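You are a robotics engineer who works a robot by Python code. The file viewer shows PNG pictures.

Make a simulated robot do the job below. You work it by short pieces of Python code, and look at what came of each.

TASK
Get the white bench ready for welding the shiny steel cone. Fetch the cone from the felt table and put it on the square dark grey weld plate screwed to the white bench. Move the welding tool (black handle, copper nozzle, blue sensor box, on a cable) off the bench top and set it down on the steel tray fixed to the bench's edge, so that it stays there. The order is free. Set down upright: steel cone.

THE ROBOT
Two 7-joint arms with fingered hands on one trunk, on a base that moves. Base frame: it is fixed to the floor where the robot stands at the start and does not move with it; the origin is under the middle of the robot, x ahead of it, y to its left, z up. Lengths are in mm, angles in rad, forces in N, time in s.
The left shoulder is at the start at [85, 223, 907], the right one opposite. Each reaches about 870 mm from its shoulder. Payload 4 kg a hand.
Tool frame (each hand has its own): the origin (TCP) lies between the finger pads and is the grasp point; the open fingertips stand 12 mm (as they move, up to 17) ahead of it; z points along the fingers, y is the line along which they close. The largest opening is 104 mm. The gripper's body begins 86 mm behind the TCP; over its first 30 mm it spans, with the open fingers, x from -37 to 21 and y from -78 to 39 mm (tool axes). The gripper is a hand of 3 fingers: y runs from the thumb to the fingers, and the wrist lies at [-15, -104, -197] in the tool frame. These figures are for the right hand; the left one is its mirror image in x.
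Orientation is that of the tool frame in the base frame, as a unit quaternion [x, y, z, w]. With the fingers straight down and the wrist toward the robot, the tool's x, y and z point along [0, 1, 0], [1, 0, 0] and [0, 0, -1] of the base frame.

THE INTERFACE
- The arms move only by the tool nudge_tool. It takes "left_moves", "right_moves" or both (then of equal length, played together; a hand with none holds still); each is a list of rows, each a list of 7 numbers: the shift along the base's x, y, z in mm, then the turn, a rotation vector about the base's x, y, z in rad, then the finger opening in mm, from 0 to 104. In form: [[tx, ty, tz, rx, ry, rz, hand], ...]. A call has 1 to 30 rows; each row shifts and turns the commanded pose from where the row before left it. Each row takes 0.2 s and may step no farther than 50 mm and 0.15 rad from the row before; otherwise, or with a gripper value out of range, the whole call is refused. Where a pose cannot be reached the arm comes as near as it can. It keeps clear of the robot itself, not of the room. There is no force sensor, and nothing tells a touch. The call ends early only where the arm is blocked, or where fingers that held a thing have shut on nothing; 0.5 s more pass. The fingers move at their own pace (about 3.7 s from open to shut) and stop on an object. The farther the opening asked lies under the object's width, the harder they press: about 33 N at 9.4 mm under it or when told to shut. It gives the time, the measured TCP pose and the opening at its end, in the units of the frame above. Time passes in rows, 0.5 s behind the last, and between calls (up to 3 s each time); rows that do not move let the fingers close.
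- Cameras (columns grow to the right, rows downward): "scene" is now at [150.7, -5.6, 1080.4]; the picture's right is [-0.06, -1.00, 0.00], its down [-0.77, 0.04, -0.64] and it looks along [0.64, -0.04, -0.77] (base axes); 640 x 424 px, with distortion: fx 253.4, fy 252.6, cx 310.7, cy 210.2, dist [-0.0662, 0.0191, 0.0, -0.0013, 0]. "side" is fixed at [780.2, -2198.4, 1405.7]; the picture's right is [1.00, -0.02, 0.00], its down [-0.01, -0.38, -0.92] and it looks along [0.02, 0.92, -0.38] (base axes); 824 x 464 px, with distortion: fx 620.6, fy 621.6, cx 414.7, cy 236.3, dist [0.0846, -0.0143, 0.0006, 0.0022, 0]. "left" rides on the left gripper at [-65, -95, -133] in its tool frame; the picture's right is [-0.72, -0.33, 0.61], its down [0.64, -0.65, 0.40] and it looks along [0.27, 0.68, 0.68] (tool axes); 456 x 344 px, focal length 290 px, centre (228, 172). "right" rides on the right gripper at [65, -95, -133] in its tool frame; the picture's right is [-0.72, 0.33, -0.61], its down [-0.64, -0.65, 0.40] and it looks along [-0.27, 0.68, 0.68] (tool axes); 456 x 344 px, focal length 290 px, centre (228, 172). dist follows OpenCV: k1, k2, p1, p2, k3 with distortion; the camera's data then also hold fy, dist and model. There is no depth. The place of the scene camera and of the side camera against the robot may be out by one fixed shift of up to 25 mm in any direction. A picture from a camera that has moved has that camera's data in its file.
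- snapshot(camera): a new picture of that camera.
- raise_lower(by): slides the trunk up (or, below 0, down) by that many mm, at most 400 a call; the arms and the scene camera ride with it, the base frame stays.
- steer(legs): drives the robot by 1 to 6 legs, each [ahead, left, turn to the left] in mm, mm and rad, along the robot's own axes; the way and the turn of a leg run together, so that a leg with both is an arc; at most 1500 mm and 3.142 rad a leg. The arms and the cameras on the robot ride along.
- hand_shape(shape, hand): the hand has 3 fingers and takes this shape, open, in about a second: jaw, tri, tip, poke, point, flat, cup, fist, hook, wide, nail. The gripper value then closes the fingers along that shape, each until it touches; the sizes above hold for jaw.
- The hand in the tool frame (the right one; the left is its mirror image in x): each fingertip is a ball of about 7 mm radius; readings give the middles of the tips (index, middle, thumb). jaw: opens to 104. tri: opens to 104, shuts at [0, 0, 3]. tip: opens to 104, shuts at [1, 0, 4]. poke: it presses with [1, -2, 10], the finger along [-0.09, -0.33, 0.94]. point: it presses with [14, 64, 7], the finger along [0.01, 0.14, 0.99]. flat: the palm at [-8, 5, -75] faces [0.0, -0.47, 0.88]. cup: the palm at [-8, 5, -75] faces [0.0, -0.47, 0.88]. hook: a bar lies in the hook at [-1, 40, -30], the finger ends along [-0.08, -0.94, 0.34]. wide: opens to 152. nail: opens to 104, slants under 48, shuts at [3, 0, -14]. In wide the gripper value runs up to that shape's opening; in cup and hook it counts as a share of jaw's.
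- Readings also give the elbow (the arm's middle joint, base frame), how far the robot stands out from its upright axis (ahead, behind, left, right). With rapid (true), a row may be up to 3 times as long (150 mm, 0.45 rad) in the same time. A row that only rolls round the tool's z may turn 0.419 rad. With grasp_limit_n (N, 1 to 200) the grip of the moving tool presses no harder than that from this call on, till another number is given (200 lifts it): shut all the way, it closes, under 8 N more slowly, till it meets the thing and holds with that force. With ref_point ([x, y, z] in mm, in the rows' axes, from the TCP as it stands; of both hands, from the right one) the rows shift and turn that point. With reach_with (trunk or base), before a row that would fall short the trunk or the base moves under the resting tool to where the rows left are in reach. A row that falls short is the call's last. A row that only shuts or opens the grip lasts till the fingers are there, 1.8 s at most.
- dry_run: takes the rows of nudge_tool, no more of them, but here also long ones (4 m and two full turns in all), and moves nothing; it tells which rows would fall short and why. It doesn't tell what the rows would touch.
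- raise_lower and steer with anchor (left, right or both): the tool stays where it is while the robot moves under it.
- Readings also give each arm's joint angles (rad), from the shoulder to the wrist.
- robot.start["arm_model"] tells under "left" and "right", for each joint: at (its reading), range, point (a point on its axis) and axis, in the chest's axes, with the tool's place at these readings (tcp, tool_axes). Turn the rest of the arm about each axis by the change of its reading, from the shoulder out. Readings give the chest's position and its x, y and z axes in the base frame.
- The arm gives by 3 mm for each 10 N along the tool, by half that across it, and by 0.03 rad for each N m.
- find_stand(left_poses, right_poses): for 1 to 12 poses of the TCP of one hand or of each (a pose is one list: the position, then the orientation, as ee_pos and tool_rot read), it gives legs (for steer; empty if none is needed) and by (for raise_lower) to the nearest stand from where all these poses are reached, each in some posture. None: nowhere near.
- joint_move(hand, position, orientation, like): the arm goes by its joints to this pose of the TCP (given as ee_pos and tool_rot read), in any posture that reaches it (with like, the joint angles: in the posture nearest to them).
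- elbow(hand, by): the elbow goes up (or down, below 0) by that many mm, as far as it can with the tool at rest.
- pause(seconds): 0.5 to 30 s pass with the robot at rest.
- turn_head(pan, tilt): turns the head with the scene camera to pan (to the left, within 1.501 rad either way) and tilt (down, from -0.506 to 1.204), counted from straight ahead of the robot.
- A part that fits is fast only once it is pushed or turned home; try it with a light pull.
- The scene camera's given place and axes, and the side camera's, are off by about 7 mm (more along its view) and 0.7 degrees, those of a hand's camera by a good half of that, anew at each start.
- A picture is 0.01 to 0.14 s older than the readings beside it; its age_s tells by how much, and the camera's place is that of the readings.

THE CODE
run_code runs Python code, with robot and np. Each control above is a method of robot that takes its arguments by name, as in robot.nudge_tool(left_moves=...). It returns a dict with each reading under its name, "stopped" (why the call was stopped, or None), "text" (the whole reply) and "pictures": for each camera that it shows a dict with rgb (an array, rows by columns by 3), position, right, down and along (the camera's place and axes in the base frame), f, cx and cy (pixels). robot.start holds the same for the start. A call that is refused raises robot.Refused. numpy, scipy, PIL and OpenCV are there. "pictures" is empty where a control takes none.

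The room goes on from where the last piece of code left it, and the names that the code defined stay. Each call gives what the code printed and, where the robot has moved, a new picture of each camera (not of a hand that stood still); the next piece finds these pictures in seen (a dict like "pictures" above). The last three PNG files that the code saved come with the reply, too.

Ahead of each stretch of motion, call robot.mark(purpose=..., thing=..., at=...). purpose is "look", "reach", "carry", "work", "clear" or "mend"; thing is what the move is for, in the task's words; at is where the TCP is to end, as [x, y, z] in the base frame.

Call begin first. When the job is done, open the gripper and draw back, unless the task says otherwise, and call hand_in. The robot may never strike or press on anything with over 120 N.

Request:
begin()

```text
The code runs in /workdir/runs/start0.
t: 0.0
left_ee_pos: [562.2, 269.7, 851.0]
left_tool_rot: [0.707, 0.707, 0.0, -0.001]
left_grip_width: 103.5
left_shape: jaw
left_fingertips: [[-6.3, 57.6, 3.1], [10.7, 58.6, 3.6], [0.2, -58.9, 2.4]]
left_joint angles: [0.838, 0.806, -0.019, 1.981, 0.841, -2.011, 0.545]
left_elbow: [312.9, 418.7, 794.3]
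right_ee_pos: [472.4, -189.2, 780.4]
right_tool_rot: [0.707, 0.707, -0.001, -0.001]
right_grip_width: 103.5
right_shape: jaw
right_fingertips: [[5.6, 57.6, 2.7], [-11.3, 59.2, 3.9], [0.3, -58.8, 1.6]]
right_joint angles: [0.705, 0.845, -0.23, 2.382, 0.874, -2.011, 0.951]
right_elbow: [285.6, -432.8, 768.3]
trunk travel left (down, up): [-315.0, 625.0]
robot x, y, heading: [-1.5, -2.6, -0.002]
stands out: [638.0, 345.0, 499.0, 510.0]
chest position: [2.1, 0.8, 899.8]
chest axes: [[1.0, 0.0, -0.0025], [0.0, 1.0, -0.0001], [0.0025, 0.0001, 1.0]]
head pan, tilt: [-0.058, 0.874]
at 0 s; pictures: scene, right, left, side
```

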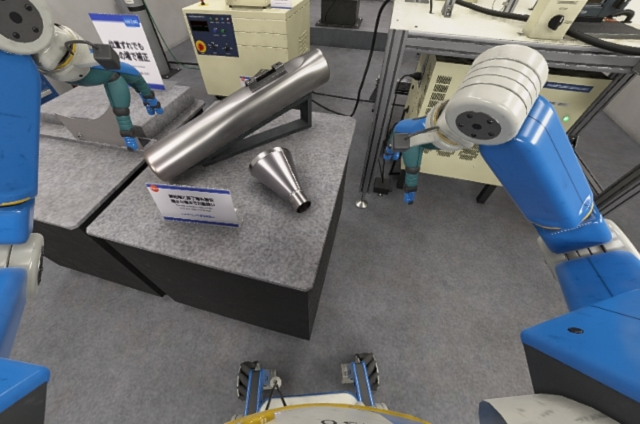

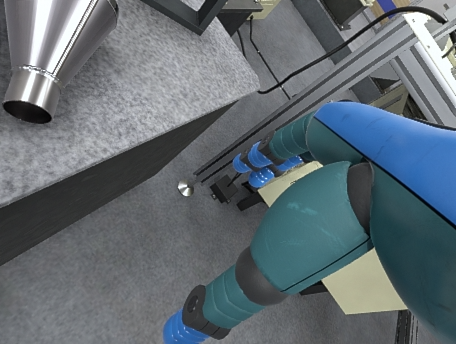

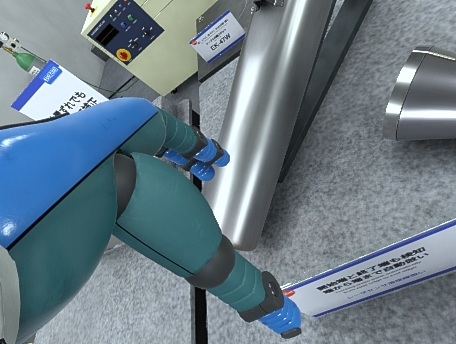

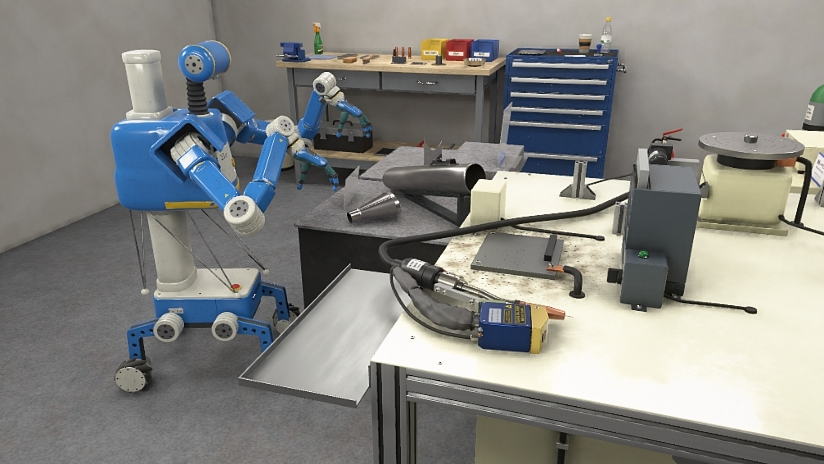

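```python
import numpy as np, cv2, os
from PIL import Image
print(os.getcwd())
S=robot.start
print(S.keys())
for k,v in S['pictures'].items():
    print(k,{a:(b if a!='rgb' else b.shape) for a,b in v.items()})
print(S['arm_model'])
def save(p,name,box=None,s=2):
    im=p['rgb'] if isinstance(p,dict) else p
    if box: im=im[box[1]:box[3],box[0]:box[2]]
    im=cv2.resize(im,None,fx=s,fy=s,interpolation=cv2.INTER_CUBIC)
    Image.fromarray(im).save(name)
P0=S['pictures']
save(P0['side'],'a.png',(220,130,700,430),3)
save(P0['scene'],'b.png',(200,100,380,260),5)
```

```text
/workdir/runs/start0
dict_keys(['stopped', 'text', 't', 'left_ee_pos', 'left_tool_rot', 'left_grip_width', 'left_shape', 'left_fingertips', 'left_joint angles', 'left_elbow', 'right_ee_pos', 'right_tool_rot', 'right_grip_width', 'right_shape', 'right_fingertips', 'right_joint angles', 'right_elbow', 'trunk travel left (down, up)', 'robot x, y, heading', 'stands out', 'chest position', 'chest axes', 'head pan, tilt', 'pictures', 'arm_model'])
scene {'position': array([ 150.7,   -5.6, 1080.4]), 'right': array([-5.790e-02, -9.983e-01,  3.000e-04]), 'down': array([-0.7679,  0.0444, -0.639 ]), 'along': array([ 0.6379, -0.0372, -0.7692]), 'f': 253.4, 'cx': 310.7, 'cy': 210.2, 'fy': 252.6, 'dist': array([-0.0662,  0.0191,  0.    , -0.0013,  0.    ]), 'model': 'radial', 'age_s': 0.051, 'rgb': (424, 640, 3)}
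right {'position': array([ 379. , -124.5,  911.6]), 'right': array([ 0.3265, -0.7195,  0.6131]), 'down': array([-0.653 , -0.6405, -0.4041]), 'along': array([ 0.6834, -0.2684, -0.6789]), 'f': 289.5, 'cx': 228.0, 'cy': 172.0, 'age_s': 0.03, 'rgb': (344, 456, 3)}
left {'position': array([468.3, 204.6, 983.9]), 'right': array([-0.3275, -0.7196, -0.6122]), 'down': array([-0.6522,  0.6411, -0.4046]), 'along': array([ 0.6837,  0.2668, -0.6793]), 'f': 289.5, 'cx': 228.0, 'cy': 172.0, 'age_s': 0.039, 'rgb': (344, 456, 3)}
side {'position': array([  780.2, -2198.4,  1405.7]), 'right': array([ 0.9999, -0.0164,  0.    ]), 'down': array([-0.0063, -0.3816, -0.9243]), 'along': array([ 0.0152,  0.9242, -0.3817]), 'f': 620.6, 'cx': 414.7, 'cy': 236.3, 'fy': 621.6, 'dist': array([ 0.0846, -0.0143,  0.0006,  0.0022,  0.    ]), 'model': 'radial', 'age_s': 0.023, 'rgb': (464, 824, 3)}
{'left': {'at': [0.83776, 0.80687, -0.01955, 1.98112, 0.8409, -2.01079, 0.54437], 'range': [[-1.15192, 2.96706], [-0.40143, 2.56563], [-2.56563, 2.56563], [0.03491, 2.51327], [-2.86234, 2.86234], [-2.00713, 2.00713], [-3.00197, 3.00197]], 'point': [[67.8, 154.9, 1.1], [83.1, 222.9, 7.6], [145.6, 284.0, -32.1], [311.6, 419.6, -103.7], [374.3, 386.3, -24.1], [452.3, 284.3, 151.6], [485.6, 284.3, 107.8]], 'axis': [[0.0007, -0.9553, -0.2957], [0.6673, -0.2197, 0.7116], [-0.6508, -0.6367, 0.4137], [0.3491, -0.7347, -0.5817], [-0.3587, 0.4687, -0.8073], [-0.4124, -0.8554, -0.3134], [-0.6049, -0.0001, 0.7963]], 'slides': [False, False, False, False, False, False, False], 'tcp': [557.5, 269.2, -45.2], 'tool_axes': [[0.0, 1.0, 0.0001], [1.0, 0.0, 0.0038], [0.0038, 0.0001, -1.0]]}, 'right': {'at': [0.70441, 0.84526, -0.23003, 2.38237, 0.87511, -2.01062, 0.95155], 'range': [[-1.15192, 2.96706], [-0.40143, 2.56563], [-2.56563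, 2.56563], [0.03491, 2.51327], [-2.86234, 2.86234], [-2.00713, 2.00713], [-3.00197, 3.00197]], 'point': [[67.8, -155.1, 1.0], [81.1, -223.7, 5.7], [134.4, -289.7, -39.2], [283.2, -433.4, -130.1], [328.9, -364.6, -62.5], [363.7, -204.2, 80.3], [397.0, -204.2, 36.5]], 'axis': [[-0.0007, -0.9554, 0.2954], [-0.7604, -0.1913, -0.6206], [0.5549, -0.688, -0.4678], [-0.1552, -0.638, 0.7542], [0.1602, 0.7371, 0.6565], [0.6489, -0.5798, 0.4927], [0.6049, 0.0002, -0.7963]], 'slides': [False, False, False, False, False, False, False], 'tcp': [468.9, -189.1, -116.5], 'tool_axes': [[-0.0007, 1.0, -0.0003], [1.0, 0.0007, 0.0038], [0.0038, -0.0003, -1.0]]}}
at 0 s; pictures: a.png, b.png
```

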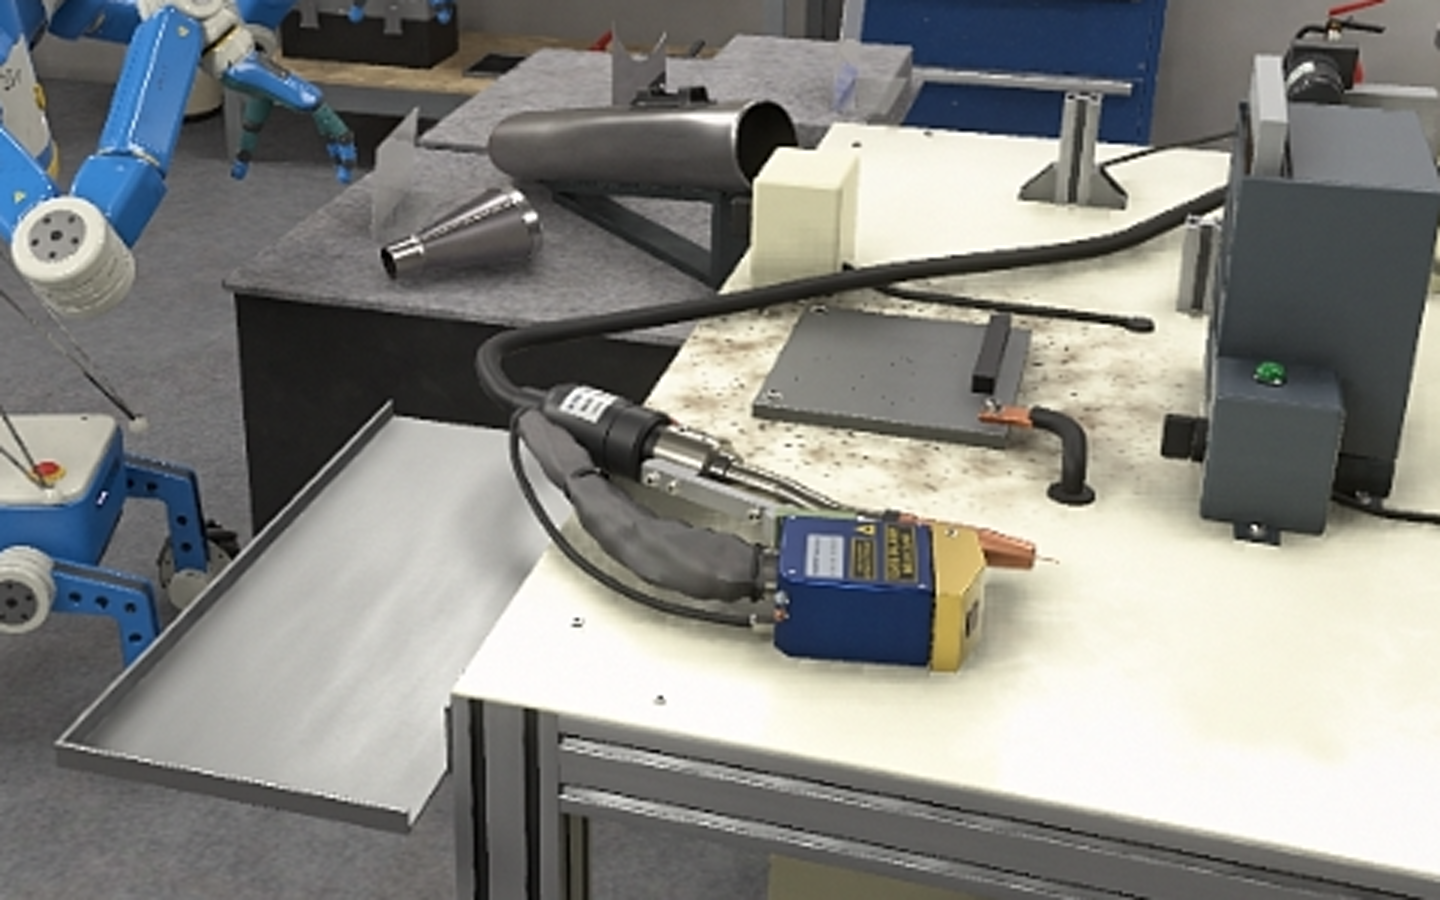

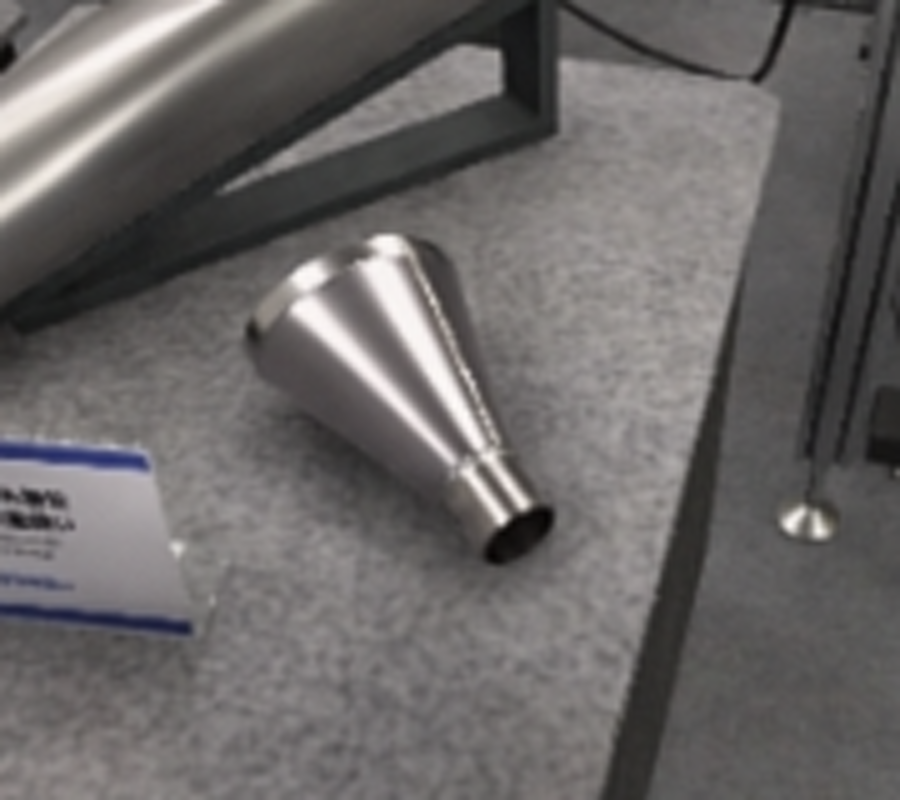

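```python
from scipy.spatial.transform import Rotation as Rot
from scipy.optimize import least_squares
np.set_printoptions(precision=3,suppress=True,linewidth=160)
def KD(p):
    K=np.array([[p['f'],0,p['cx']],[0,p.get('fy',p['f']),p['cy']],[0,0,1.]])
    return K,np.array(p.get('dist',np.zeros(5)),float)
def RC(p): return np.array([p['right'],p['down'],p['along']],float)
def ray(p,uv):
    K,D=KD(p)
    n=cv2.undistortPointsIter(np.array([[uv]],float),K,D,None,None,(3,100,1e-9))[0,0]
    d=RC(p).T@np.array([n[0],n[1],1.]); return np.array(p['position'],float),d/np.linalg.norm(d)
def proj(p,X):
    X=np.atleast_2d(np.array(X,float)); K,D=KD(p)
    Xc=(X-p['position'])@RC(p).T
    uv,_=cv2.projectPoints(Xc,np.zeros(3),np.zeros(3),K,D)
    return uv[:,0]
def onz(p,uv,z):
    o,d=ray(p,uv); return o+d*(z-o[2])/d[2]
def tri(*obs):
    A=np.zeros((3,3));b=np.zeros(3);rs=[]
    for p,uv in obs:
        o,d=ray(p,uv);M=np.eye(3)-np.outer(d,d);A+=M;b+=M@o;rs.append((o,M))
    X=np.linalg.solve(A,b)
    return X,np.array([np.linalg.norm(M@(X-o)) for o,M in rs])
def zoom(p,name,box,s=4,step=10,pts=None,lines=None):
    x0,y0,x1,y1=box
    im=cv2.resize(p['rgb'][y0:y1,x0:x1],None,fx=s,fy=s,interpolation=cv2.INTER_CUBIC).copy()
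    f=lambda uv:(int(round((uv[0]-x0+.5)*s-.5)),int(round((uv[1]-y0+.5)*s-.5)))
    for x in range((x0//step+1)*step,x1,step):
        u=f((x,0))[0]; cv2.line(im,(u,0),(u,8),(255,0,0),1); cv2.putText(im,str(x),(u-12,20),0,0.38,(255,0,0),1)
    for y in range((y0//step+1)*step,y1,step):
        v=f((0,y))[1]; cv2.line(im,(0,v),(8,v),(255,0,0),1); cv2.putText(im,str(y),(10,v+4),0,0.38,(255,0,0),1)
    if pts is not None:
        for uv in proj(p,pts): cv2.circle(im,f(uv),2,(0,255,0),-1)
    if lines is not None:
        for L in lines:
            q=[f(uv) for uv in proj(p,L)]
            for a,b in zip(q[:-1],q[1:]): cv2.line(im,a,b,(0,255,0),1,cv2.LINE_AA)
    Image.fromarray(im).save(name)
zoom(P0['side'],'a.png',(285,180,425,245),9)
zoom(P0['right'],'b.png',(0,0,280,220),4,20)
zoom(P0['left'],'c.png',(330,20,456,170),6)
print('small end',tri((P0['scene'],(303.3,206.3)),(P0['side'],(349.3,217)),(P0['right'],(27,111))))
print('table corner',tri((P0['scene'],(309,291)),(P0['side'],(294.5,225))))
print('table far corner',tri((P0['scene'],(355,119.5)),(P0['right'],(259,84))))
print('bench foot',tri((P0['scene'],(361,204)),(P0['right'],(185.5,188.5))))
```

```text
small end (array([571.409,  -9.629, 584.466]), array([3.969, 2.735, 3.115]))
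table corner (array([363.343, -14.189, 552.225]), array([0.799, 0.799]))
table far corner (array([1038.597, -231.871,  556.489]), array([2.37, 2.37]))
bench foot (array([1064.785, -347.28 ,    8.691]), array([5.617, 5.617]))
at 0 s; pictures: a.png, b.png, c.png
```

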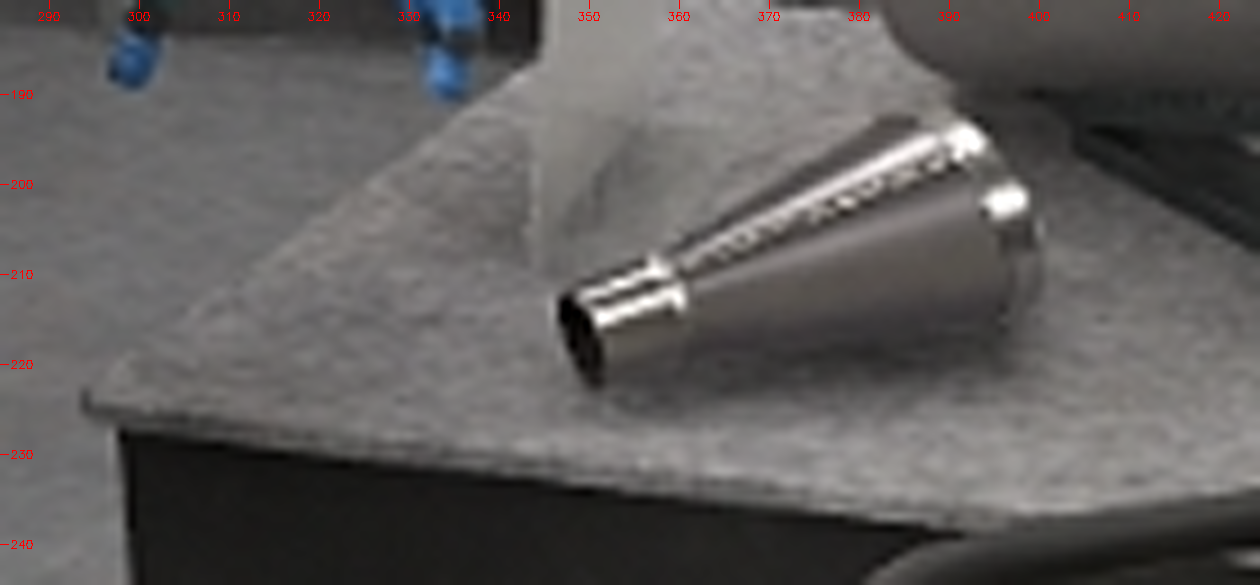

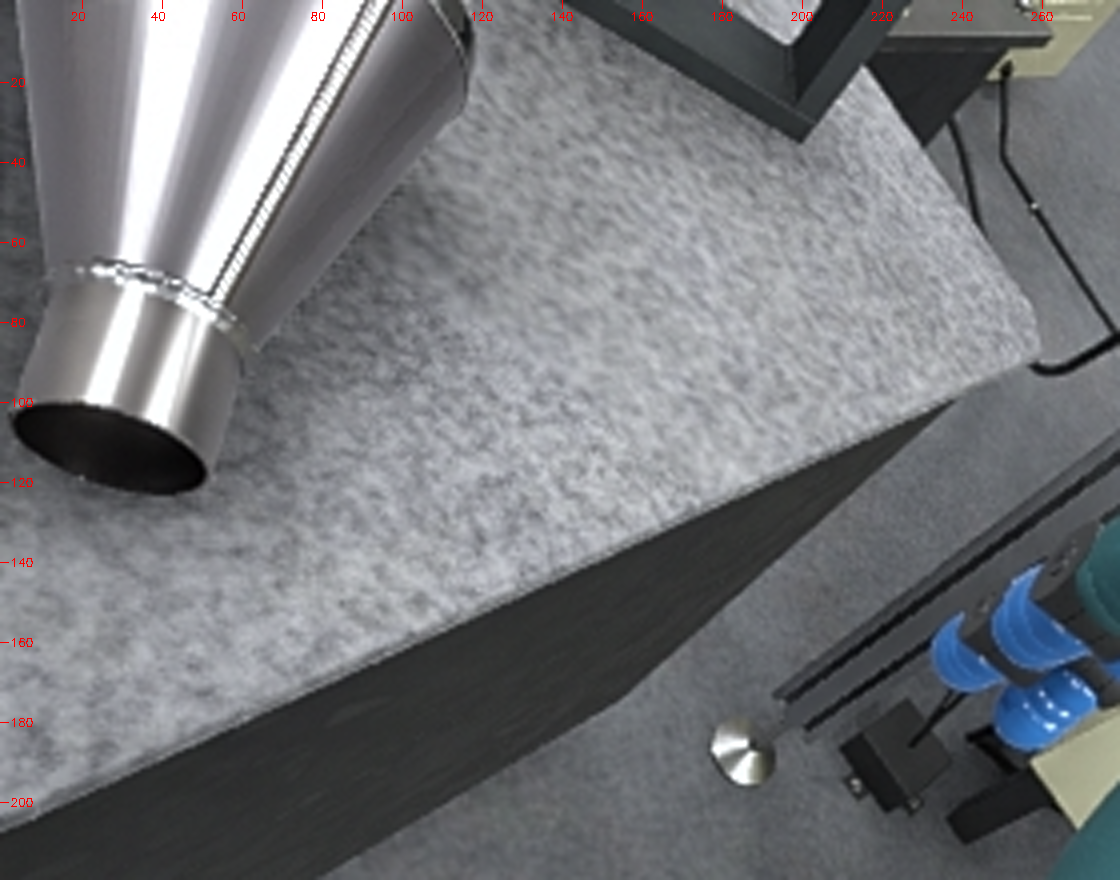

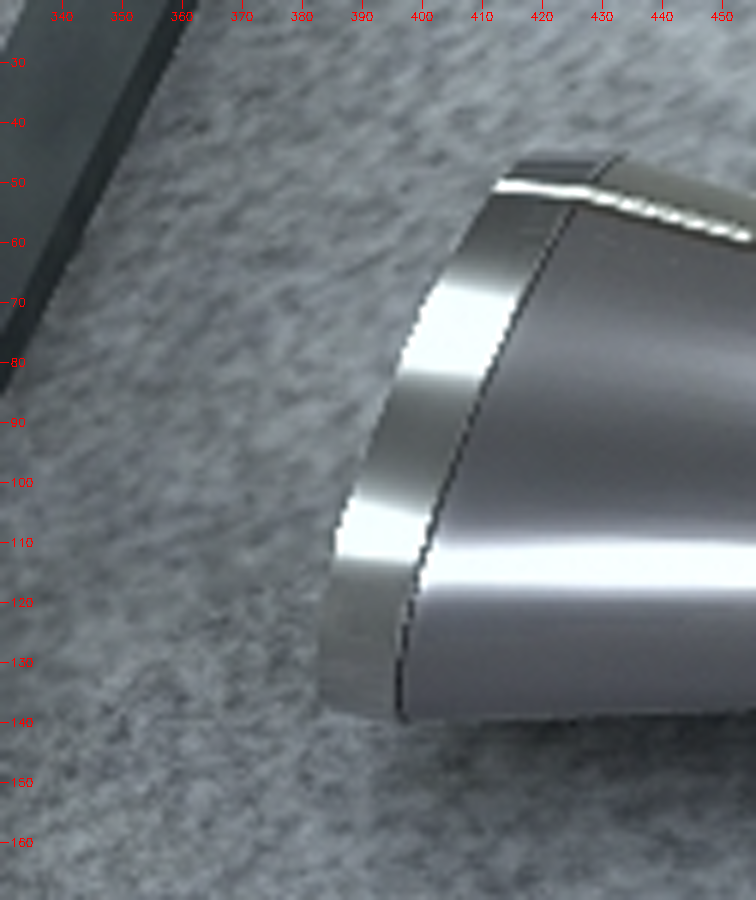

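```python
def circ(c,a,r,n=180):
    a=a/np.linalg.norm(a);u=np.cross(a,[0.01,0.02,1]);u/=np.linalg.norm(u);v=np.cross(a,u)
    t=np.linspace(0,2*np.pi,n);return c+r*(np.outer(np.cos(t),u)+np.outer(np.sin(t),v))
def rings(q):
    P=q[:3];a=np.array([np.cos(q[3])*np.cos(q[4]),np.sin(q[3])*np.cos(q[4]),np.sin(q[4])])
    r,R,Ln,Lc,Lb=q[5:10]
    return [circ(P,a,r),circ(P+a*Ln,a,r),circ(P+a*(Ln+Lc),a,R),circ(P+a*(Ln+Lc+Lb),a,R)]
def dpoly(uv,L):
    a=L[:-1];b=L[1:];d=b-a;t=np.clip(((uv-a)*d).sum(1)/((d*d).sum(1)+1e-12),0,1)
    return np.min(np.linalg.norm(a+d*t[:,None]-uv,axis=1))
def hull(pts):
    from scipy.spatial import ConvexHull
    h=ConvexHull(pts);v=list(h.vertices)+[h.vertices[0]];return pts[v]
def zp(box,s,l): return [((x+.5)/s-.5+box[0],(y+.5)/s-.5+box[1]) for x,y in l]
obs=[]
def add(cam,k,l): 
    for uv in l: obs.append((cam,k,np.array(uv)))
add('right',(0,),zp((0,0),4,[(9,420),(60,399),(130,410),(190,445),(209,477),(160,496),(90,483),(30,452)]))
add('right',(1,),zp((0,0),4,[(90,267),(150,278),(210,305),(238,335)]))
add('right',(0,1),zp((0,0),4,[(30,360),(232,410)]))
add('right',(1,2),zp((0,0),4,[(20,20),(36,170),(300,292),(440,135)]))
add('right',(2,),zp((0,0),4,[(432,5),(465,60)]))
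add('left',(3,),zp((330,20),6,[(493,187),(440,280),(400,365),(355,497),(335,555),(318,650)]))
add('left',(2,),zp((330,20),6,[(590,190),(520,293),(482,378),(432,515),(400,650),(402,710)]))
add('left',(1,2),zp((330,20),6,[(740,194),(600,714),(740,708)]))
add('scene',(0,),zp((200,100),5,[(483,553),(500,522),(540,502),(554,517),(535,547),(500,563)]))
add('scene',(1,2),zp((200,100),5,[(270,385),(400,470),(470,320),(492,420)]))
add('scene',(3,),zp((200,100),5,[(250,325),(300,265),(385,233)]))
add('side',(0,),zp((285,180),9,[(568,291),(557,310),(573,365),(598,389),(606,360),(590,312)]))
add('side',(1,2),zp((285,180),9,[(760,195),(860,130)]))
add('side',(3,),zp((285,180),9,[(975,125),(1027,195),(1043,260)]))
cams=['right','left','scene','side']
def res(x):
    rg=rings(x);out=[]
    pr={c:[proj(P0[c],r)+x[10+2*i:12+2*i] for r in rg] for i,c in enumerate(cams)}
    for c,k,uv in obs:
        L=pr[c][k[0]] if len(k)==1 else hull(np.vstack([pr[c][j] for j in k]))
        out.append(dpoly(uv,L))
    return np.r_[out,x[10:]/np.array([4,4,4,4,10,10,14,14.])]
x0=np.r_[571,-10,584,0.6,0.2,22,60,40,130,15,np.zeros(8)]
f=least_squares(res,x0,x_scale=np.r_[1,1,1,.01,.01,np.ones(13)])
print(f.x,np.abs(f.fun).max(),np.sqrt((f.fun**2).mean()))
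cq=f.x.copy()
print([r[:,2].min() for r in rings(cq)])
robot.mark(purpose='look',thing='white bench, weld plate and steel tray',at=S['right_ee_pos'])
r=robot.turn_head(pan=-0.95,tilt=0.45)
print(r['text'])
```

```text
[567.208  -5.287 588.409   0.521   0.204  23.601  60.935  41.306 116.555  12.813   4.069   3.434  -3.811  -7.545   1.096  -0.603   3.589   4.036] 3.833291735892104 1.2493861989657764
[np.float64(565.2981298822008), np.float64(573.6639195102711), np.float64(560.7091291252868), np.float64(563.3042028790163)]
t: 1.6
left_ee_pos: [562.1, 269.8, 850.5]
left_tool_rot: [0.707, 0.707, 0.0, -0.001]
left_grip_width: 103.5
left_shape: jaw
left_fingertips: [[-6.3, 57.6, 3.1], [10.7, 58.6, 3.6], [0.2, -58.9, 2.4]]
left_joint angles: [0.836, 0.806, -0.019, 1.981, 0.841, -2.011, 0.545]
left_elbow: [314.9, 420.5, 794.3]
right_ee_pos: [472.2, -189.1, 780.0]
right_tool_rot: [0.707, 0.707, -0.001, -0.001]
right_grip_width: 103.5
right_shape: jaw
right_fingertips: [[5.6, 57.6, 2.7], [-11.3, 59.2, 3.9], [0.3, -58.8, 1.6]]
right_joint angles: [0.705, 0.845, -0.23, 2.382, 0.874, -2.011, 0.953]
right_elbow: [284.8, -434.3, 768.3]
trunk travel left (down, up): [-315.0, 625.0]
robot x, y, heading: [-1.5, -2.6, -0.002]
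stands out: [638.0, 345.0, 499.0, 510.0]
chest position: [2.1, 0.8, 899.8]
chest axes: [[1.0, 0.0, -0.0025], [0.0, 1.0, -0.0001], [0.0025, 0.0001, 1.0]]
head pan, tilt: [-0.949, 0.452]
at 2 s; pictures: scene, side
```

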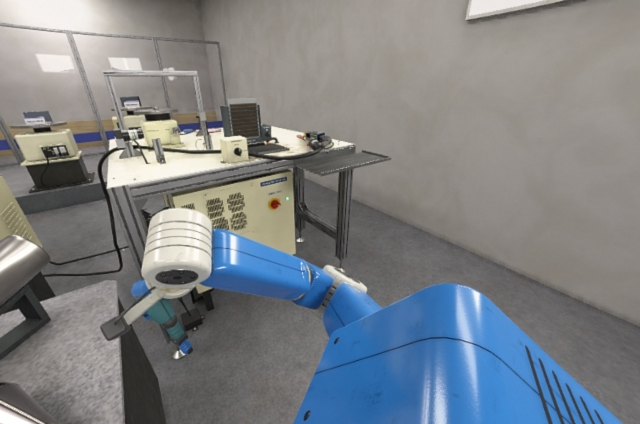

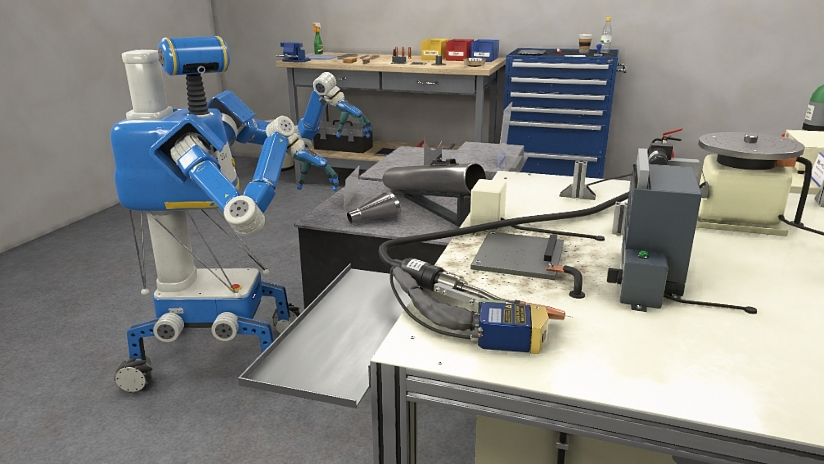

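```python
P1=dict(seen)
zoom(P1['scene'],'a.png',(220,115,400,195),8)
zoom(P1['side'],'b.png',(230,225,600,420),4,20)
zoom(P1['scene'],'c.png',(90,110,270,210),7)
```

```text
at 2 s; pictures: a.png, b.png, c.png
```

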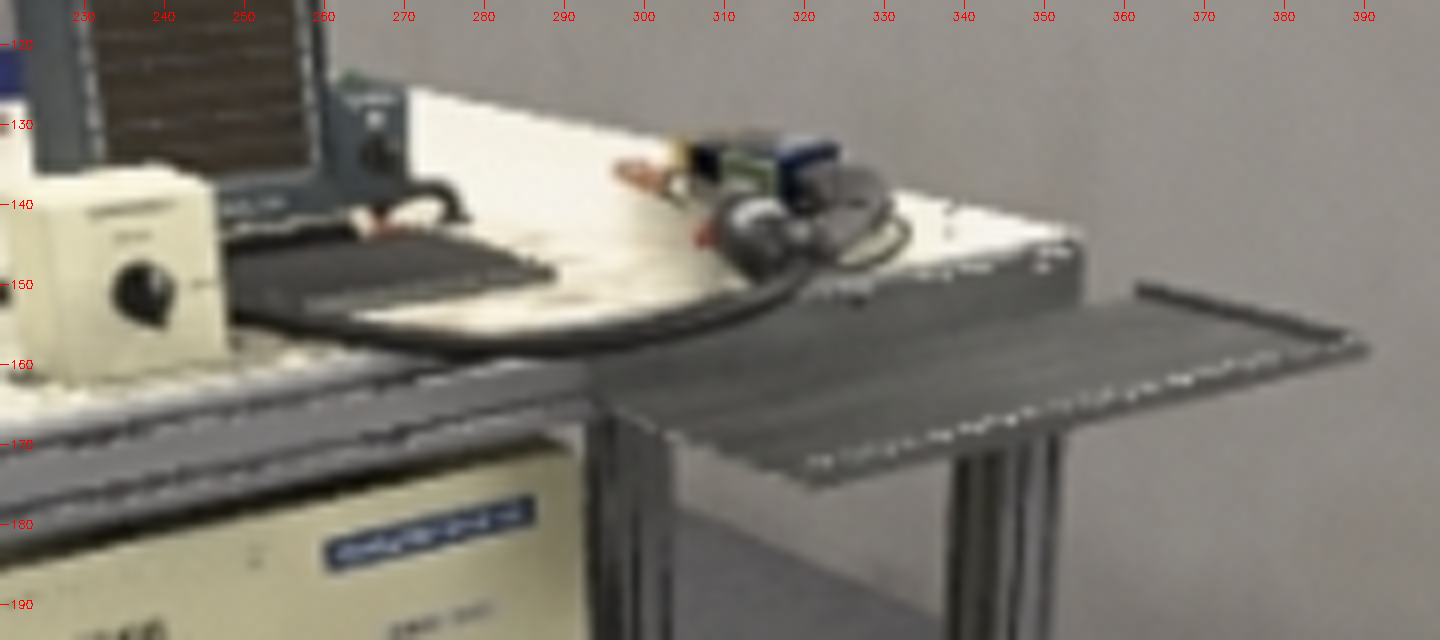

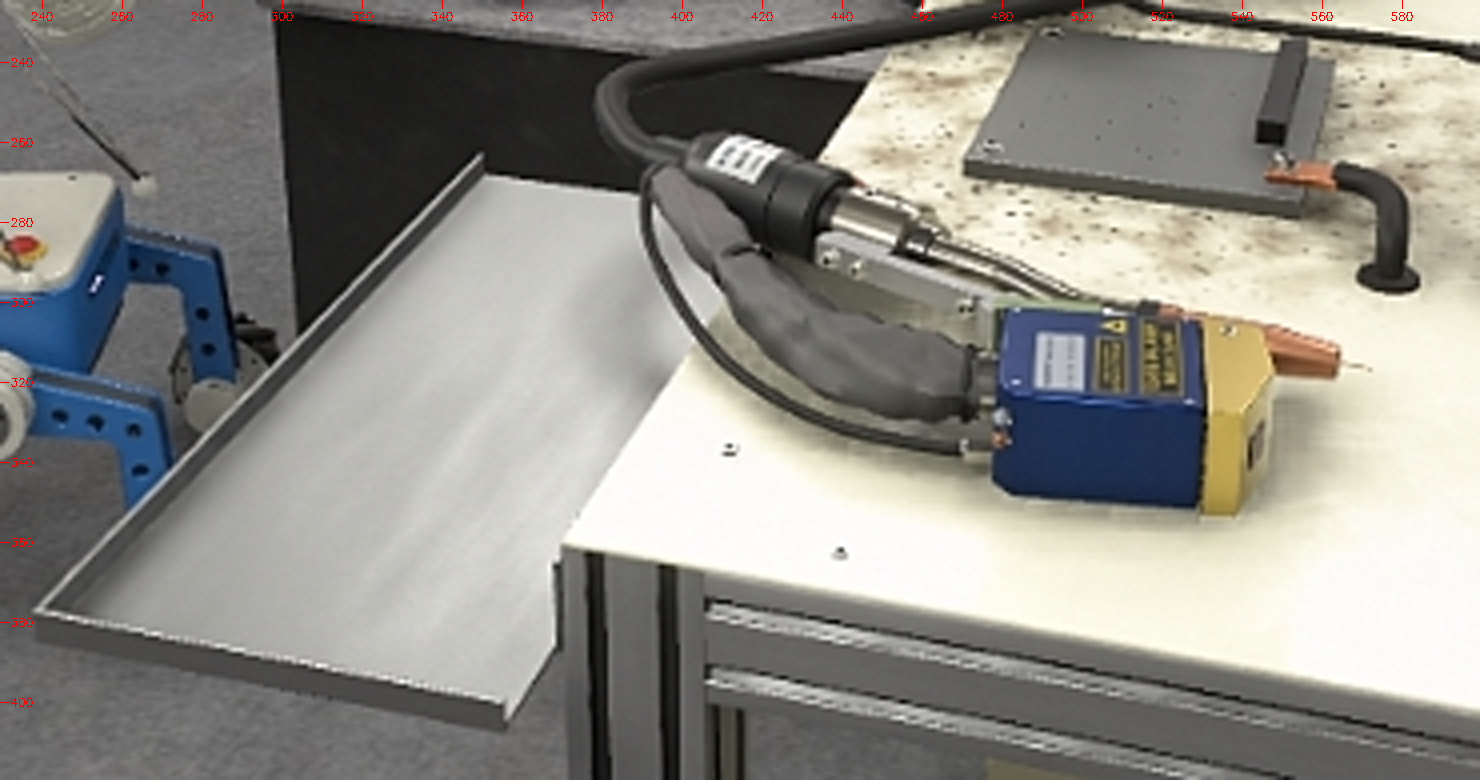

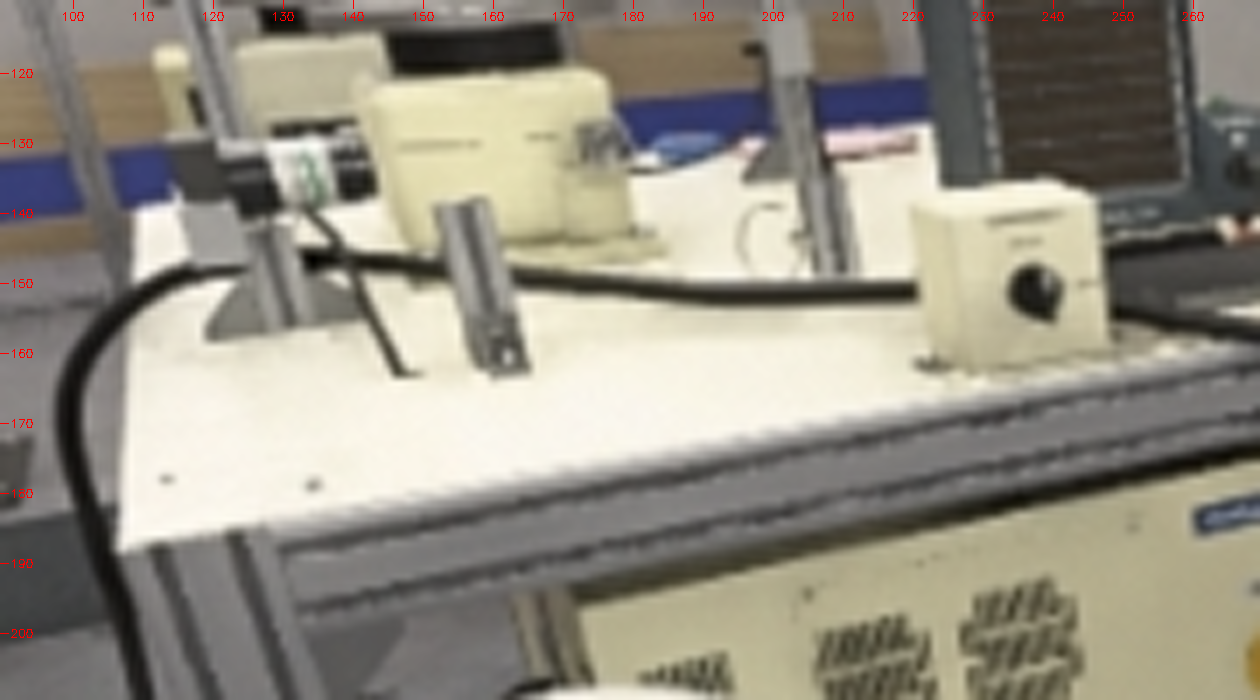

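```python
sc,sd=P1['scene'],P1['side']
def T2(a,b): return tri((sc,a),(sd,b))
A=lambda x,y: zp((220,115),8,[(x,y)])[0]
B=lambda x,y: zp((230,225),4,[(x,y)])[0]
C=lambda x,y: zp((90,110),7,[(x,y)])[0]
pts={'bench S':(A(1083,232),B(562,543)),'bench N':(C(117,550),(497.5,171)),
'tray SW':(A(1365,338),B(35,610)),'tray SE':(A(1137,285),B(505,706)),'tray NW':(A(810,458),B(481,153)),
'plate SW':(A(555,266),B(964,158)),'nozzle tip':(A(617,168),B(1338,362)),'green':(A(350,76),(643.5,254)),
'grommet':(A(455,218),B(1388,277)),'screw':(A(950,230),B(730,449)),'trigger':(A(700,230),B(860,185))}
G={}
for k,(a,b) in pts.items():
    G[k],e=T2(a,b);print(k,G[k],e)
zb=G['bench S'][2]
for k,uv in {'pSW':B(964,158),'pSE':B(1302,200),'pNE':B(1335,60),'pNW':B(1036,28)}.items(): print(k,onz(sd,uv,zb+12))
```

```text
bench S [  728.357 -1366.565   855.251] [5.314 5.314]
bench N [1071.909 -315.099  849.277] [1.269 1.269]
tray SW [  519.775 -1355.09    818.175] [7.093 7.093]
tray SE [  707.622 -1414.318   814.232] [4.54 4.54]
tray NW [ 658.618 -925.082  819.114] [4.469 4.469]
plate SW [  916.919 -1033.836   864.756] [3.357 3.357]
nozzle tip [ 1052.864 -1266.32    877.535] [4.267 4.267]
green [ 1213.097 -1162.554   942.472] [2.022 2.022]
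grommet [ 1105.501 -1149.364   855.177] [2.783 2.783]
screw [  794.934 -1301.501   857.858] [5.596 5.596]
trigger [  858.804 -1102.206   882.327] [3.302 3.302]
pSW [  913.706 -1045.591   867.251]
pSE [ 1074.621 -1096.383   867.251]
pNE [1132.871 -919.385  867.251]
pNW [ 972.905 -869.177  867.251]
at 2 s; pictures: none, as the robot has not moved
```

```python
th=np.radians(-18.0);U=np.array([np.cos(th),np.sin(th),0]);V=np.array([-np.sin(th),np.cos(th),0]);O=np.array([728,-1367,0.])
uvz=lambda X:np.array([(X-O)@U,(X-O)@V,X[2]])
xyz=lambda u,v,z:O+u*U+v*V+np.array([0,0,z])
cs=np.array([A(800,265),A(740,305),A(650,330),A(560,345),A(450,345),A(350,333),A(235,312),C(910,293),C(750,292),C(620,282),C(530,275),C(400,262),C(310,255),C(200,275),C(120,315),C(75,385)])
t=np.linspace(0,len(cs)-1,600);cs=np.c_[np.interp(t,range(len(cs)),cs[:,0]),np.interp(t,range(len(cs)),cs[:,1])]
D=lambda x,y: zp((220,130),3,[(x,y)])[0]
for s_ in [D(520,398),D(490,360),D(520,338),D(600,322),D(700,306),D(800,289),D(900,270),D(1000,257),D(1100,243),D(1170,220),D(1220,197)]:
    rr=[tri((sc,c),(sd,s_)) for c in cs];e=np.array([q[1][0] for q in rr])
    idx=[i for i in range(1,599) if e[i]<e[i-1] and e[i]<e[i+1] and e[i]<8]
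    print(np.round(s_),[(uvz(rr[i][0]).round(),round(e[i],1)) for i in idx])
for k in G: print(k,uvz(G[k]))
for k,uv,z in [('handle rear',B(690,160),880),('handle front',B(830,215),880),('box tl',B(1005,310),905),('box tr',B(1258,322),905),('box bl',B(1000,395),905),('box br',B(1245,412),905),('box bot l',B(1010,497),855),('box bot r',B(1238,516),855)]:
    print(k,uvz(onz(sd,uv,z)))
for k,uv in {'sign r':(238,226),'sign l':(165,221),'sign foot':(245,215),'stand l':(204,166),'stand r':(311,126),'tab NW':(87,233)}.items(): print(k,onz(P0['scene'],uv,557))
zoom(P1['side'],'a.png',(370,240,580,365),7)
```

```text
[393. 262.] []
[383. 250.] []
[393. 242.] [(array([-106.,  406.,  875.]), np.float64(0.1))]
[420. 237.] [(array([-66., 480., 864.]), np.float64(0.1))]
[453. 232.] [(array([ -2., 534., 863.]), np.float64(0.2))]
[486. 226.] [(array([ 68., 580., 869.]), np.float64(0.2))]
[520. 220.] [(array([137., 638., 871.]), np.float64(0.2))]
[553. 215.] [(array([210., 694., 870.]), np.float64(0.1))]
[586. 211.] [(array([285., 760., 867.]), np.float64(0.2))]
[610. 203.] [(array([339., 820., 872.]), np.float64(0.0))]
[626. 195.] [(array([378., 876., 879.]), np.float64(0.2))]
bench S [  0.205   0.524 855.251]
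bench N [   2.021 1106.691  849.277]
tray SW [-201.715  -53.018  818.175]
tray SE [ -4.759 -51.299 814.232]
tray NW [-202.546  398.849  819.114]
plate SW [ 76.72  375.237 864.756]
nozzle tip [277.852 196.141 877.535]
green [398.177 344.343 942.472]
grommet [291.772 323.639 855.177]
screw [ 43.418  82.977 857.858]
trigger [ 42.576 292.255 882.327]
handle rear [-47.467 293.538 880.   ]
handle front [ 35.485 254.509 880.   ]
box tl [141.857 140.82  905.   ]
box tr [243.718 162.029 905.   ]
box bl [153.755  71.731 905.   ]
box br [246.698  87.652 905.   ]
box bot l [158.287  78.673 855.   ]
box bot r [246.965  92.551 855.   ]
sign r [542.753 158.179 557.   ]
sign l [569.788 355.11  557.   ]
sign foot [578.223 144.001 557.   ]
stand l [787.718 297.657 557.   ]
stand r [995.889 -56.034 557.   ]
tab NW [541.167 552.144 557.   ]
at 2 s; pictures: a.png
```

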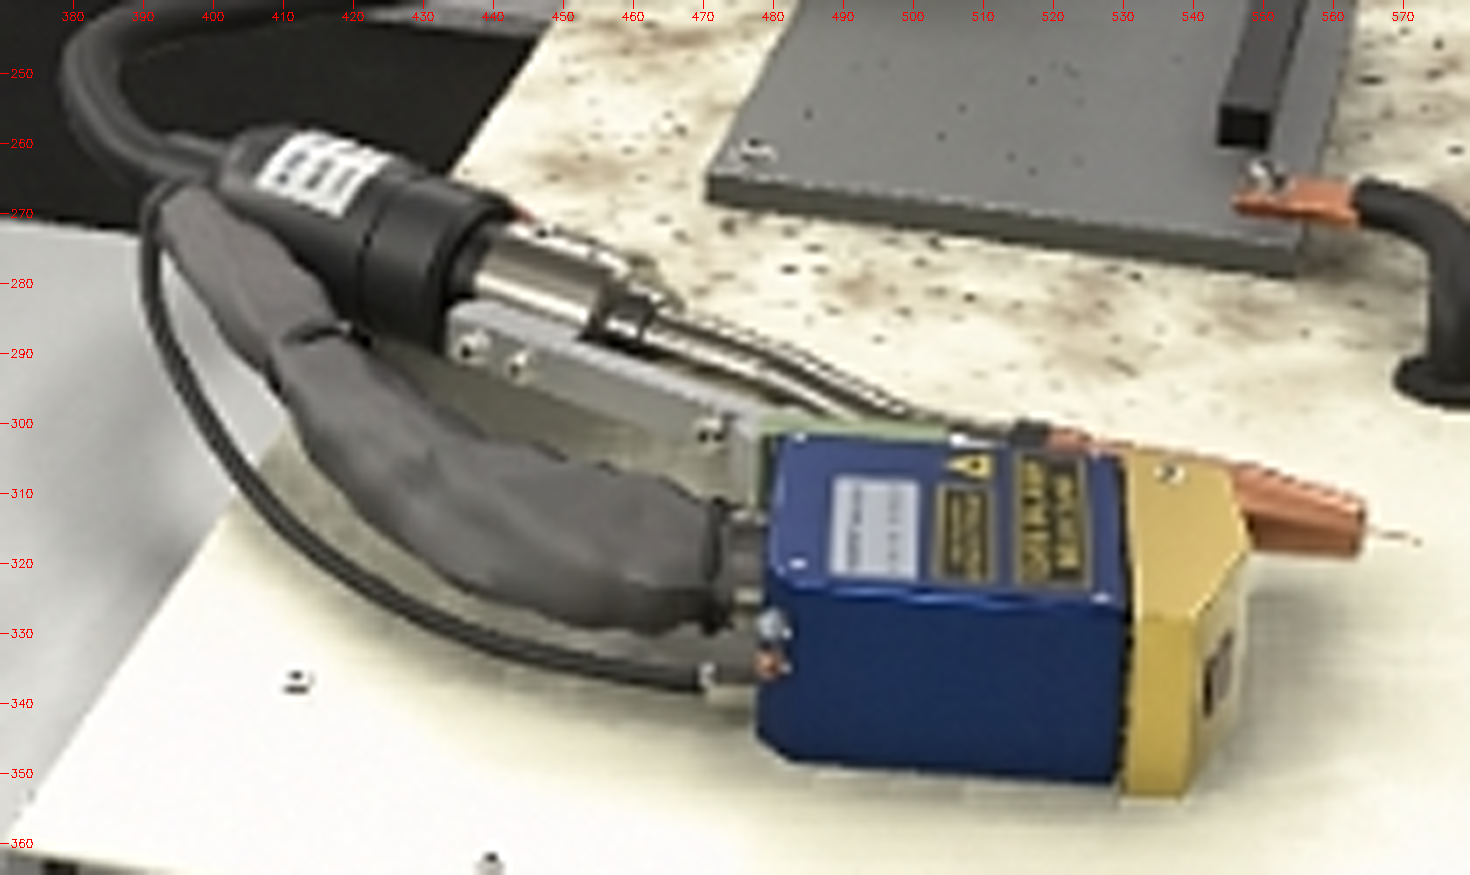

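```python
AM=S['arm_model']
def fk(h,q):
    m=AM[h];R=np.eye(3);t=np.zeros(3);pts=[]
    for i in range(7):
        p=np.array(m['point'][i]);a=np.array(m['axis'][i]);a=a/np.linalg.norm(a)
        pts.append(R@p+t)
        Ri=Rot.from_rotvec(a*(q[i]-m['at'][i])).as_matrix()
        t=R@(p-Ri@p)+t;R=R@Ri
    return R@np.array(m['tcp'])+t,R@np.array(m['tool_axes']).T,np.array(pts)
def ik(h,p,R,chest,head=0,q0=None,w=0.02):
    Rc=Rot.from_euler('z',head).as_matrix();pl=Rc.T@(np.array(p)-chest);Rl=Rc.T@R
    rg=np.array(AM[h]['range']);mid=rg.mean(1);half=(rg[:,1]-rg[:,0])/2
    q0=np.clip(AM[h]['at'] if q0 is None else q0,rg[:,0]+.01,rg[:,1]-.01)
    def f(q):
        a,b,_=fk(h,q);return np.r_[(a-pl)/100,Rot.from_matrix(b@Rl.T).as_rotvec()*2,w*((q-mid)/half)**3]
    s=least_squares(f,q0,bounds=(rg[:,0],rg[:,1]))
    return s.x,np.linalg.norm(s.fun[:6]),fk(h,s.x)[2]@Rc.T+chest
def Rgrasp(az,phi,flip=False):
    z=np.array([np.cos(az)*np.cos(phi),np.sin(az)*np.cos(phi),-np.sin(phi)]);y=np.array([np.sin(az),-np.cos(az),0])
    if flip:y=-y
    return np.c_[np.cross(y,z),y,z]
st=r
def pose(h='right',s=None):
    s=s or st;return np.array(s[h+'_ee_pos'],float),Rot.from_quat(s[h+'_tool_rot']).as_matrix()
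az,el=cq[3],0.23
ax=np.array([np.cos(az)*np.cos(el),np.sin(az)*np.cos(el),np.sin(el)])
pg=cq[:3]+ax*24
ch=np.array(st['chest position'])
for phi in (15,25,35,50,65):
    Rg=Rgrasp(az,np.radians(phi));q,e,J=ik('right',pg,Rg,ch)
    print('phi',phi,q,round(e,3),J[3],J[5])
    Rp=Rot.from_rotvec(-Rg[:,1]*(np.pi/2+el)).as_matrix()
    for yaw in (30,60,90,120):
        Re=Rot.from_euler('z',yaw,degrees=True).as_matrix()@Rp@Rg
        for dz in (0,200):
            q2,e,J=ik('right',[560,-60,820],Re,ch+[0,0,dz],q0=q)
            print('     yaw',yaw,dz,q2,round(e,3),J[3].round(),J[5].round())
print(Rp@ax)
```

```text
phi 15 [ 0.113  0.026 -0.689  1.739 -1.048 -0.98   2.54 ] 0.0 [ 130.017 -212.2    585.094] [366.886   0.249 630.334]
     yaw 30 0 [ 0.988 -0.401 -0.032  1.546 -1.155 -2.007  0.103] 0.407 [308. -56. 745.] [501.  50. 978.]
     yaw 30 200 [ 0.665 -0.273 -0.311  1.424 -0.855 -2.007  0.541] 0.0 [ 269. -106.  871.] [ 510.   61. 1001.]
     yaw 60 0 [ 0.913 -0.401 -0.084  1.781 -0.912 -2.007 -0.274] 0.052 [297. -60. 728.] [455.  19. 997.]
     yaw 60 200 [ 0.535 -0.078 -0.492  1.738 -0.546 -1.852  0.239] 0.0 [ 253. -168.  838.] [ 456.   20. 1001.]
     yaw 90 0 [ 1.89   0.934 -1.545  2.028  1.136 -1.329  0.913] 0.0 [ 350. -349. 1060.] [ 430.  -43. 1001.]
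     yaw 90 200 [ 1.388  0.76  -1.561  1.986  0.595 -1.355  1.053] 0.0 [ 385. -345. 1100.] [ 430.  -43. 1001.]
     yaw 120 0 [ 1.572  1.094 -1.231  2.09   1.174 -1.084  0.286] 0.0 [ 335. -414.  993.] [ 438. -110. 1001.]
     yaw 120 200 [ 0.992  0.889 -1.157  2.047  0.601 -1.049  0.288] 0.0 [ 329. -412. 1019.] [ 438. -110. 1001.]
phi 25 [ 0.183  0.04  -0.701  1.791 -0.85  -1.161  2.315] 0.0 [ 152.447 -215.006  589.775] [374.937   4.872 663.526]
     yaw 30 0 [ 1.015 -0.401 -0.045  1.431 -1.253 -2.007  0.024] 0.422 [310. -54. 751.] [515.  73. 964.]
     yaw 30 200 [ 0.724 -0.333 -0.262  1.256 -0.999 -2.007  0.468] 0.0 [274. -86. 885.] [525.  88. 984.]
     yaw 60 0 [ 0.912 -0.391 -0.161  1.71  -1.012 -2.007 -0.326] 0.0 [297. -61. 728.] [456.  50. 984.]
     yaw 60 200 [ 0.54  -0.135 -0.524  1.644 -0.723 -1.846  0.157] 0.0 [ 249. -150.  840.] [456.  50. 984.]
     yaw 90 0 [ 1.978  0.85  -1.652  2.04   1.068 -1.408  0.951] 0.0 [ 354. -318. 1078.] [415. -17. 984.]
     yaw 90 200 [ 1.494  0.661 -1.704  1.965  0.56  -1.467  1.11 ] 0.0 [ 399. -308. 1118.] [415. -17. 984.]
     yaw 120 0 [ 1.602  1.075 -1.291  2.176  0.962 -1.148  0.375] 0.0 [ 339. -408.  997.] [412. -95. 984.]
     yaw 120 200 [ 0.93   0.838 -1.159  2.097  0.358 -1.157  0.287] 0.0 [ 325. -404.  995.] [412. -95. 984.]
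phi 35 [ 0.265  0.034 -0.695  1.807 -0.706 -1.346  2.141] 0.0 [ 177.908 -210.729  597.307] [387.868  12.288 694.605]
     yaw 30 0 [ 1.033 -0.401 -0.062  1.321 -1.347 -2.007 -0.053] 0.422 [312. -52. 755.] [527.  94. 944.]
     yaw 30 200 [ 0.793 -0.379 -0.206  1.069 -1.123 -2.007  0.423] 0.0 [280. -71. 902.] [538. 111. 963.]
     yaw 60 0 [ 0.901 -0.35  -0.265  1.648 -1.073 -2.007 -0.361] 0.0 [300. -70. 723.] [456.  77. 963.]
     yaw 60 200 [ 0.55  -0.172 -0.562  1.541 -0.871 -1.84   0.1  ] 0.0 [ 248. -137.  843.] [456.  77. 963.]
     yaw 90 0 [ 2.06   0.751 -1.761  2.043  1.015 -1.482  0.986] 0.0 [ 356. -283. 1094.] [401.   7. 963.]
     yaw 90 200 [ 0.408  0.064 -0.662  1.901 -0.542 -1.589 -0.175] 0.0 [ 222. -216.  815.] [401.   7. 963.]
     yaw 120 0 [ 1.629  1.043 -1.364  2.247  0.755 -1.236  0.445] 0.0 [ 345. -398. 1000.] [389. -81. 963.]
     yaw 120 200 [ 0.51   0.546 -0.795  2.109  0.033 -1.277 -0.192] 0.0 [ 253. -356.  867.] [389. -81. 963.]
phi 50 [ 0.395 -0.012 -0.651  1.763 -0.566 -1.601  1.926] 0.0 [ 215.583 -192.235  613.775] [415.514  28.14  735.218]
     yaw 30 0 [ 1.042 -0.401 -0.096  1.172 -1.486 -2.007 -0.171] 0.394 [313. -50. 757.] [539. 120. 908.]
     yaw 30 200 [ 0.922 -0.401 -0.15   0.748 -1.22  -2.007  0.406] 0.068 [297. -58. 930.] [554. 135. 921.]
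     yaw 60 0 [ 0.879 -0.3   -0.403  1.56  -1.173 -1.989 -0.426] 0.0 [302. -83. 716.] [456. 109. 922.]
     yaw 60 200 [ 0.567 -0.208 -0.619  1.372 -1.06  -1.833  0.041] 0.0 [ 248. -124.  848.] [456. 109. 922.]
     yaw 90 0 [ 0.702 -0.136 -0.52   1.996 -0.775 -1.826 -0.665] 0.0 [ 287. -140.  671.] [385.  35. 922.]
     yaw 90 200 [ 0.36   0.031 -0.751  1.818 -0.824 -1.509 -0.222] 0.0 [ 205. -205.  808.] [385.  35. 922.]
     yaw 120 0 [ 1.642  0.968 -1.481  2.319  0.451 -1.407  0.49 ] 0.0 [ 359. -378.  995.] [361. -65. 922.]
     yaw 120 200 [ 0.286  0.365 -0.74   2.092 -0.357 -1.136 -0.435] 0.0 [ 188. -314.  814.] [361. -65. 922.]
phi 65 [ 0.535 -0.074 -0.587  1.642 -0.485 -1.814  1.753] 0.0 [ 251.305 -167.34   637.33 ] [451.34   48.68  766.199]
     yaw 30 0 [ 1.036 -0.401 -0.134  1.037 -1.624 -2.007 -0.291] 0.331 [311. -50. 756.] [547. 139. 865.]
     yaw 30 200 [ 1.279 -0.401 -0.559  0.089 -0.594 -2.007  0.606] 0.075 [ 321.  -24. 1010.] [557. 152. 880.]
     yaw 60 0 [ 0.833 -0.278 -0.503  1.482 -1.312 -1.926 -0.51 ] 0.0 [296. -90. 704.] [456. 130. 875.]
     yaw 60 200 [ 0.588 -0.231 -0.671  1.189 -1.222 -1.829  0.   ] 0.0 [ 249. -115.  853.] [456. 130. 875.]
     yaw 90 0 [ 0.622 -0.096 -0.645  1.971 -0.957 -1.685 -0.715] 0.0 [ 270. -154.  653.] [375.  53. 875.]
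     yaw 90 200 [ 0.332  0.028 -0.829  1.707 -1.077 -1.443 -0.218] 0.0 [ 195. -204.  804.] [375.  53. 875.]
     yaw 120 0 [ 0.516  0.199 -0.581  2.308 -0.352 -1.441 -0.839] 0.0 [ 259. -255.  638.] [343. -55. 875.]
     yaw 120 200 [ 0.23   0.371 -0.83   2.025 -0.718 -0.993 -0.354] 0.0 [ 168. -316.  808.] [343. -55. 875.]
[-0. -0. -1.]
at 2 s; pictures: none, as the robot has not moved
```

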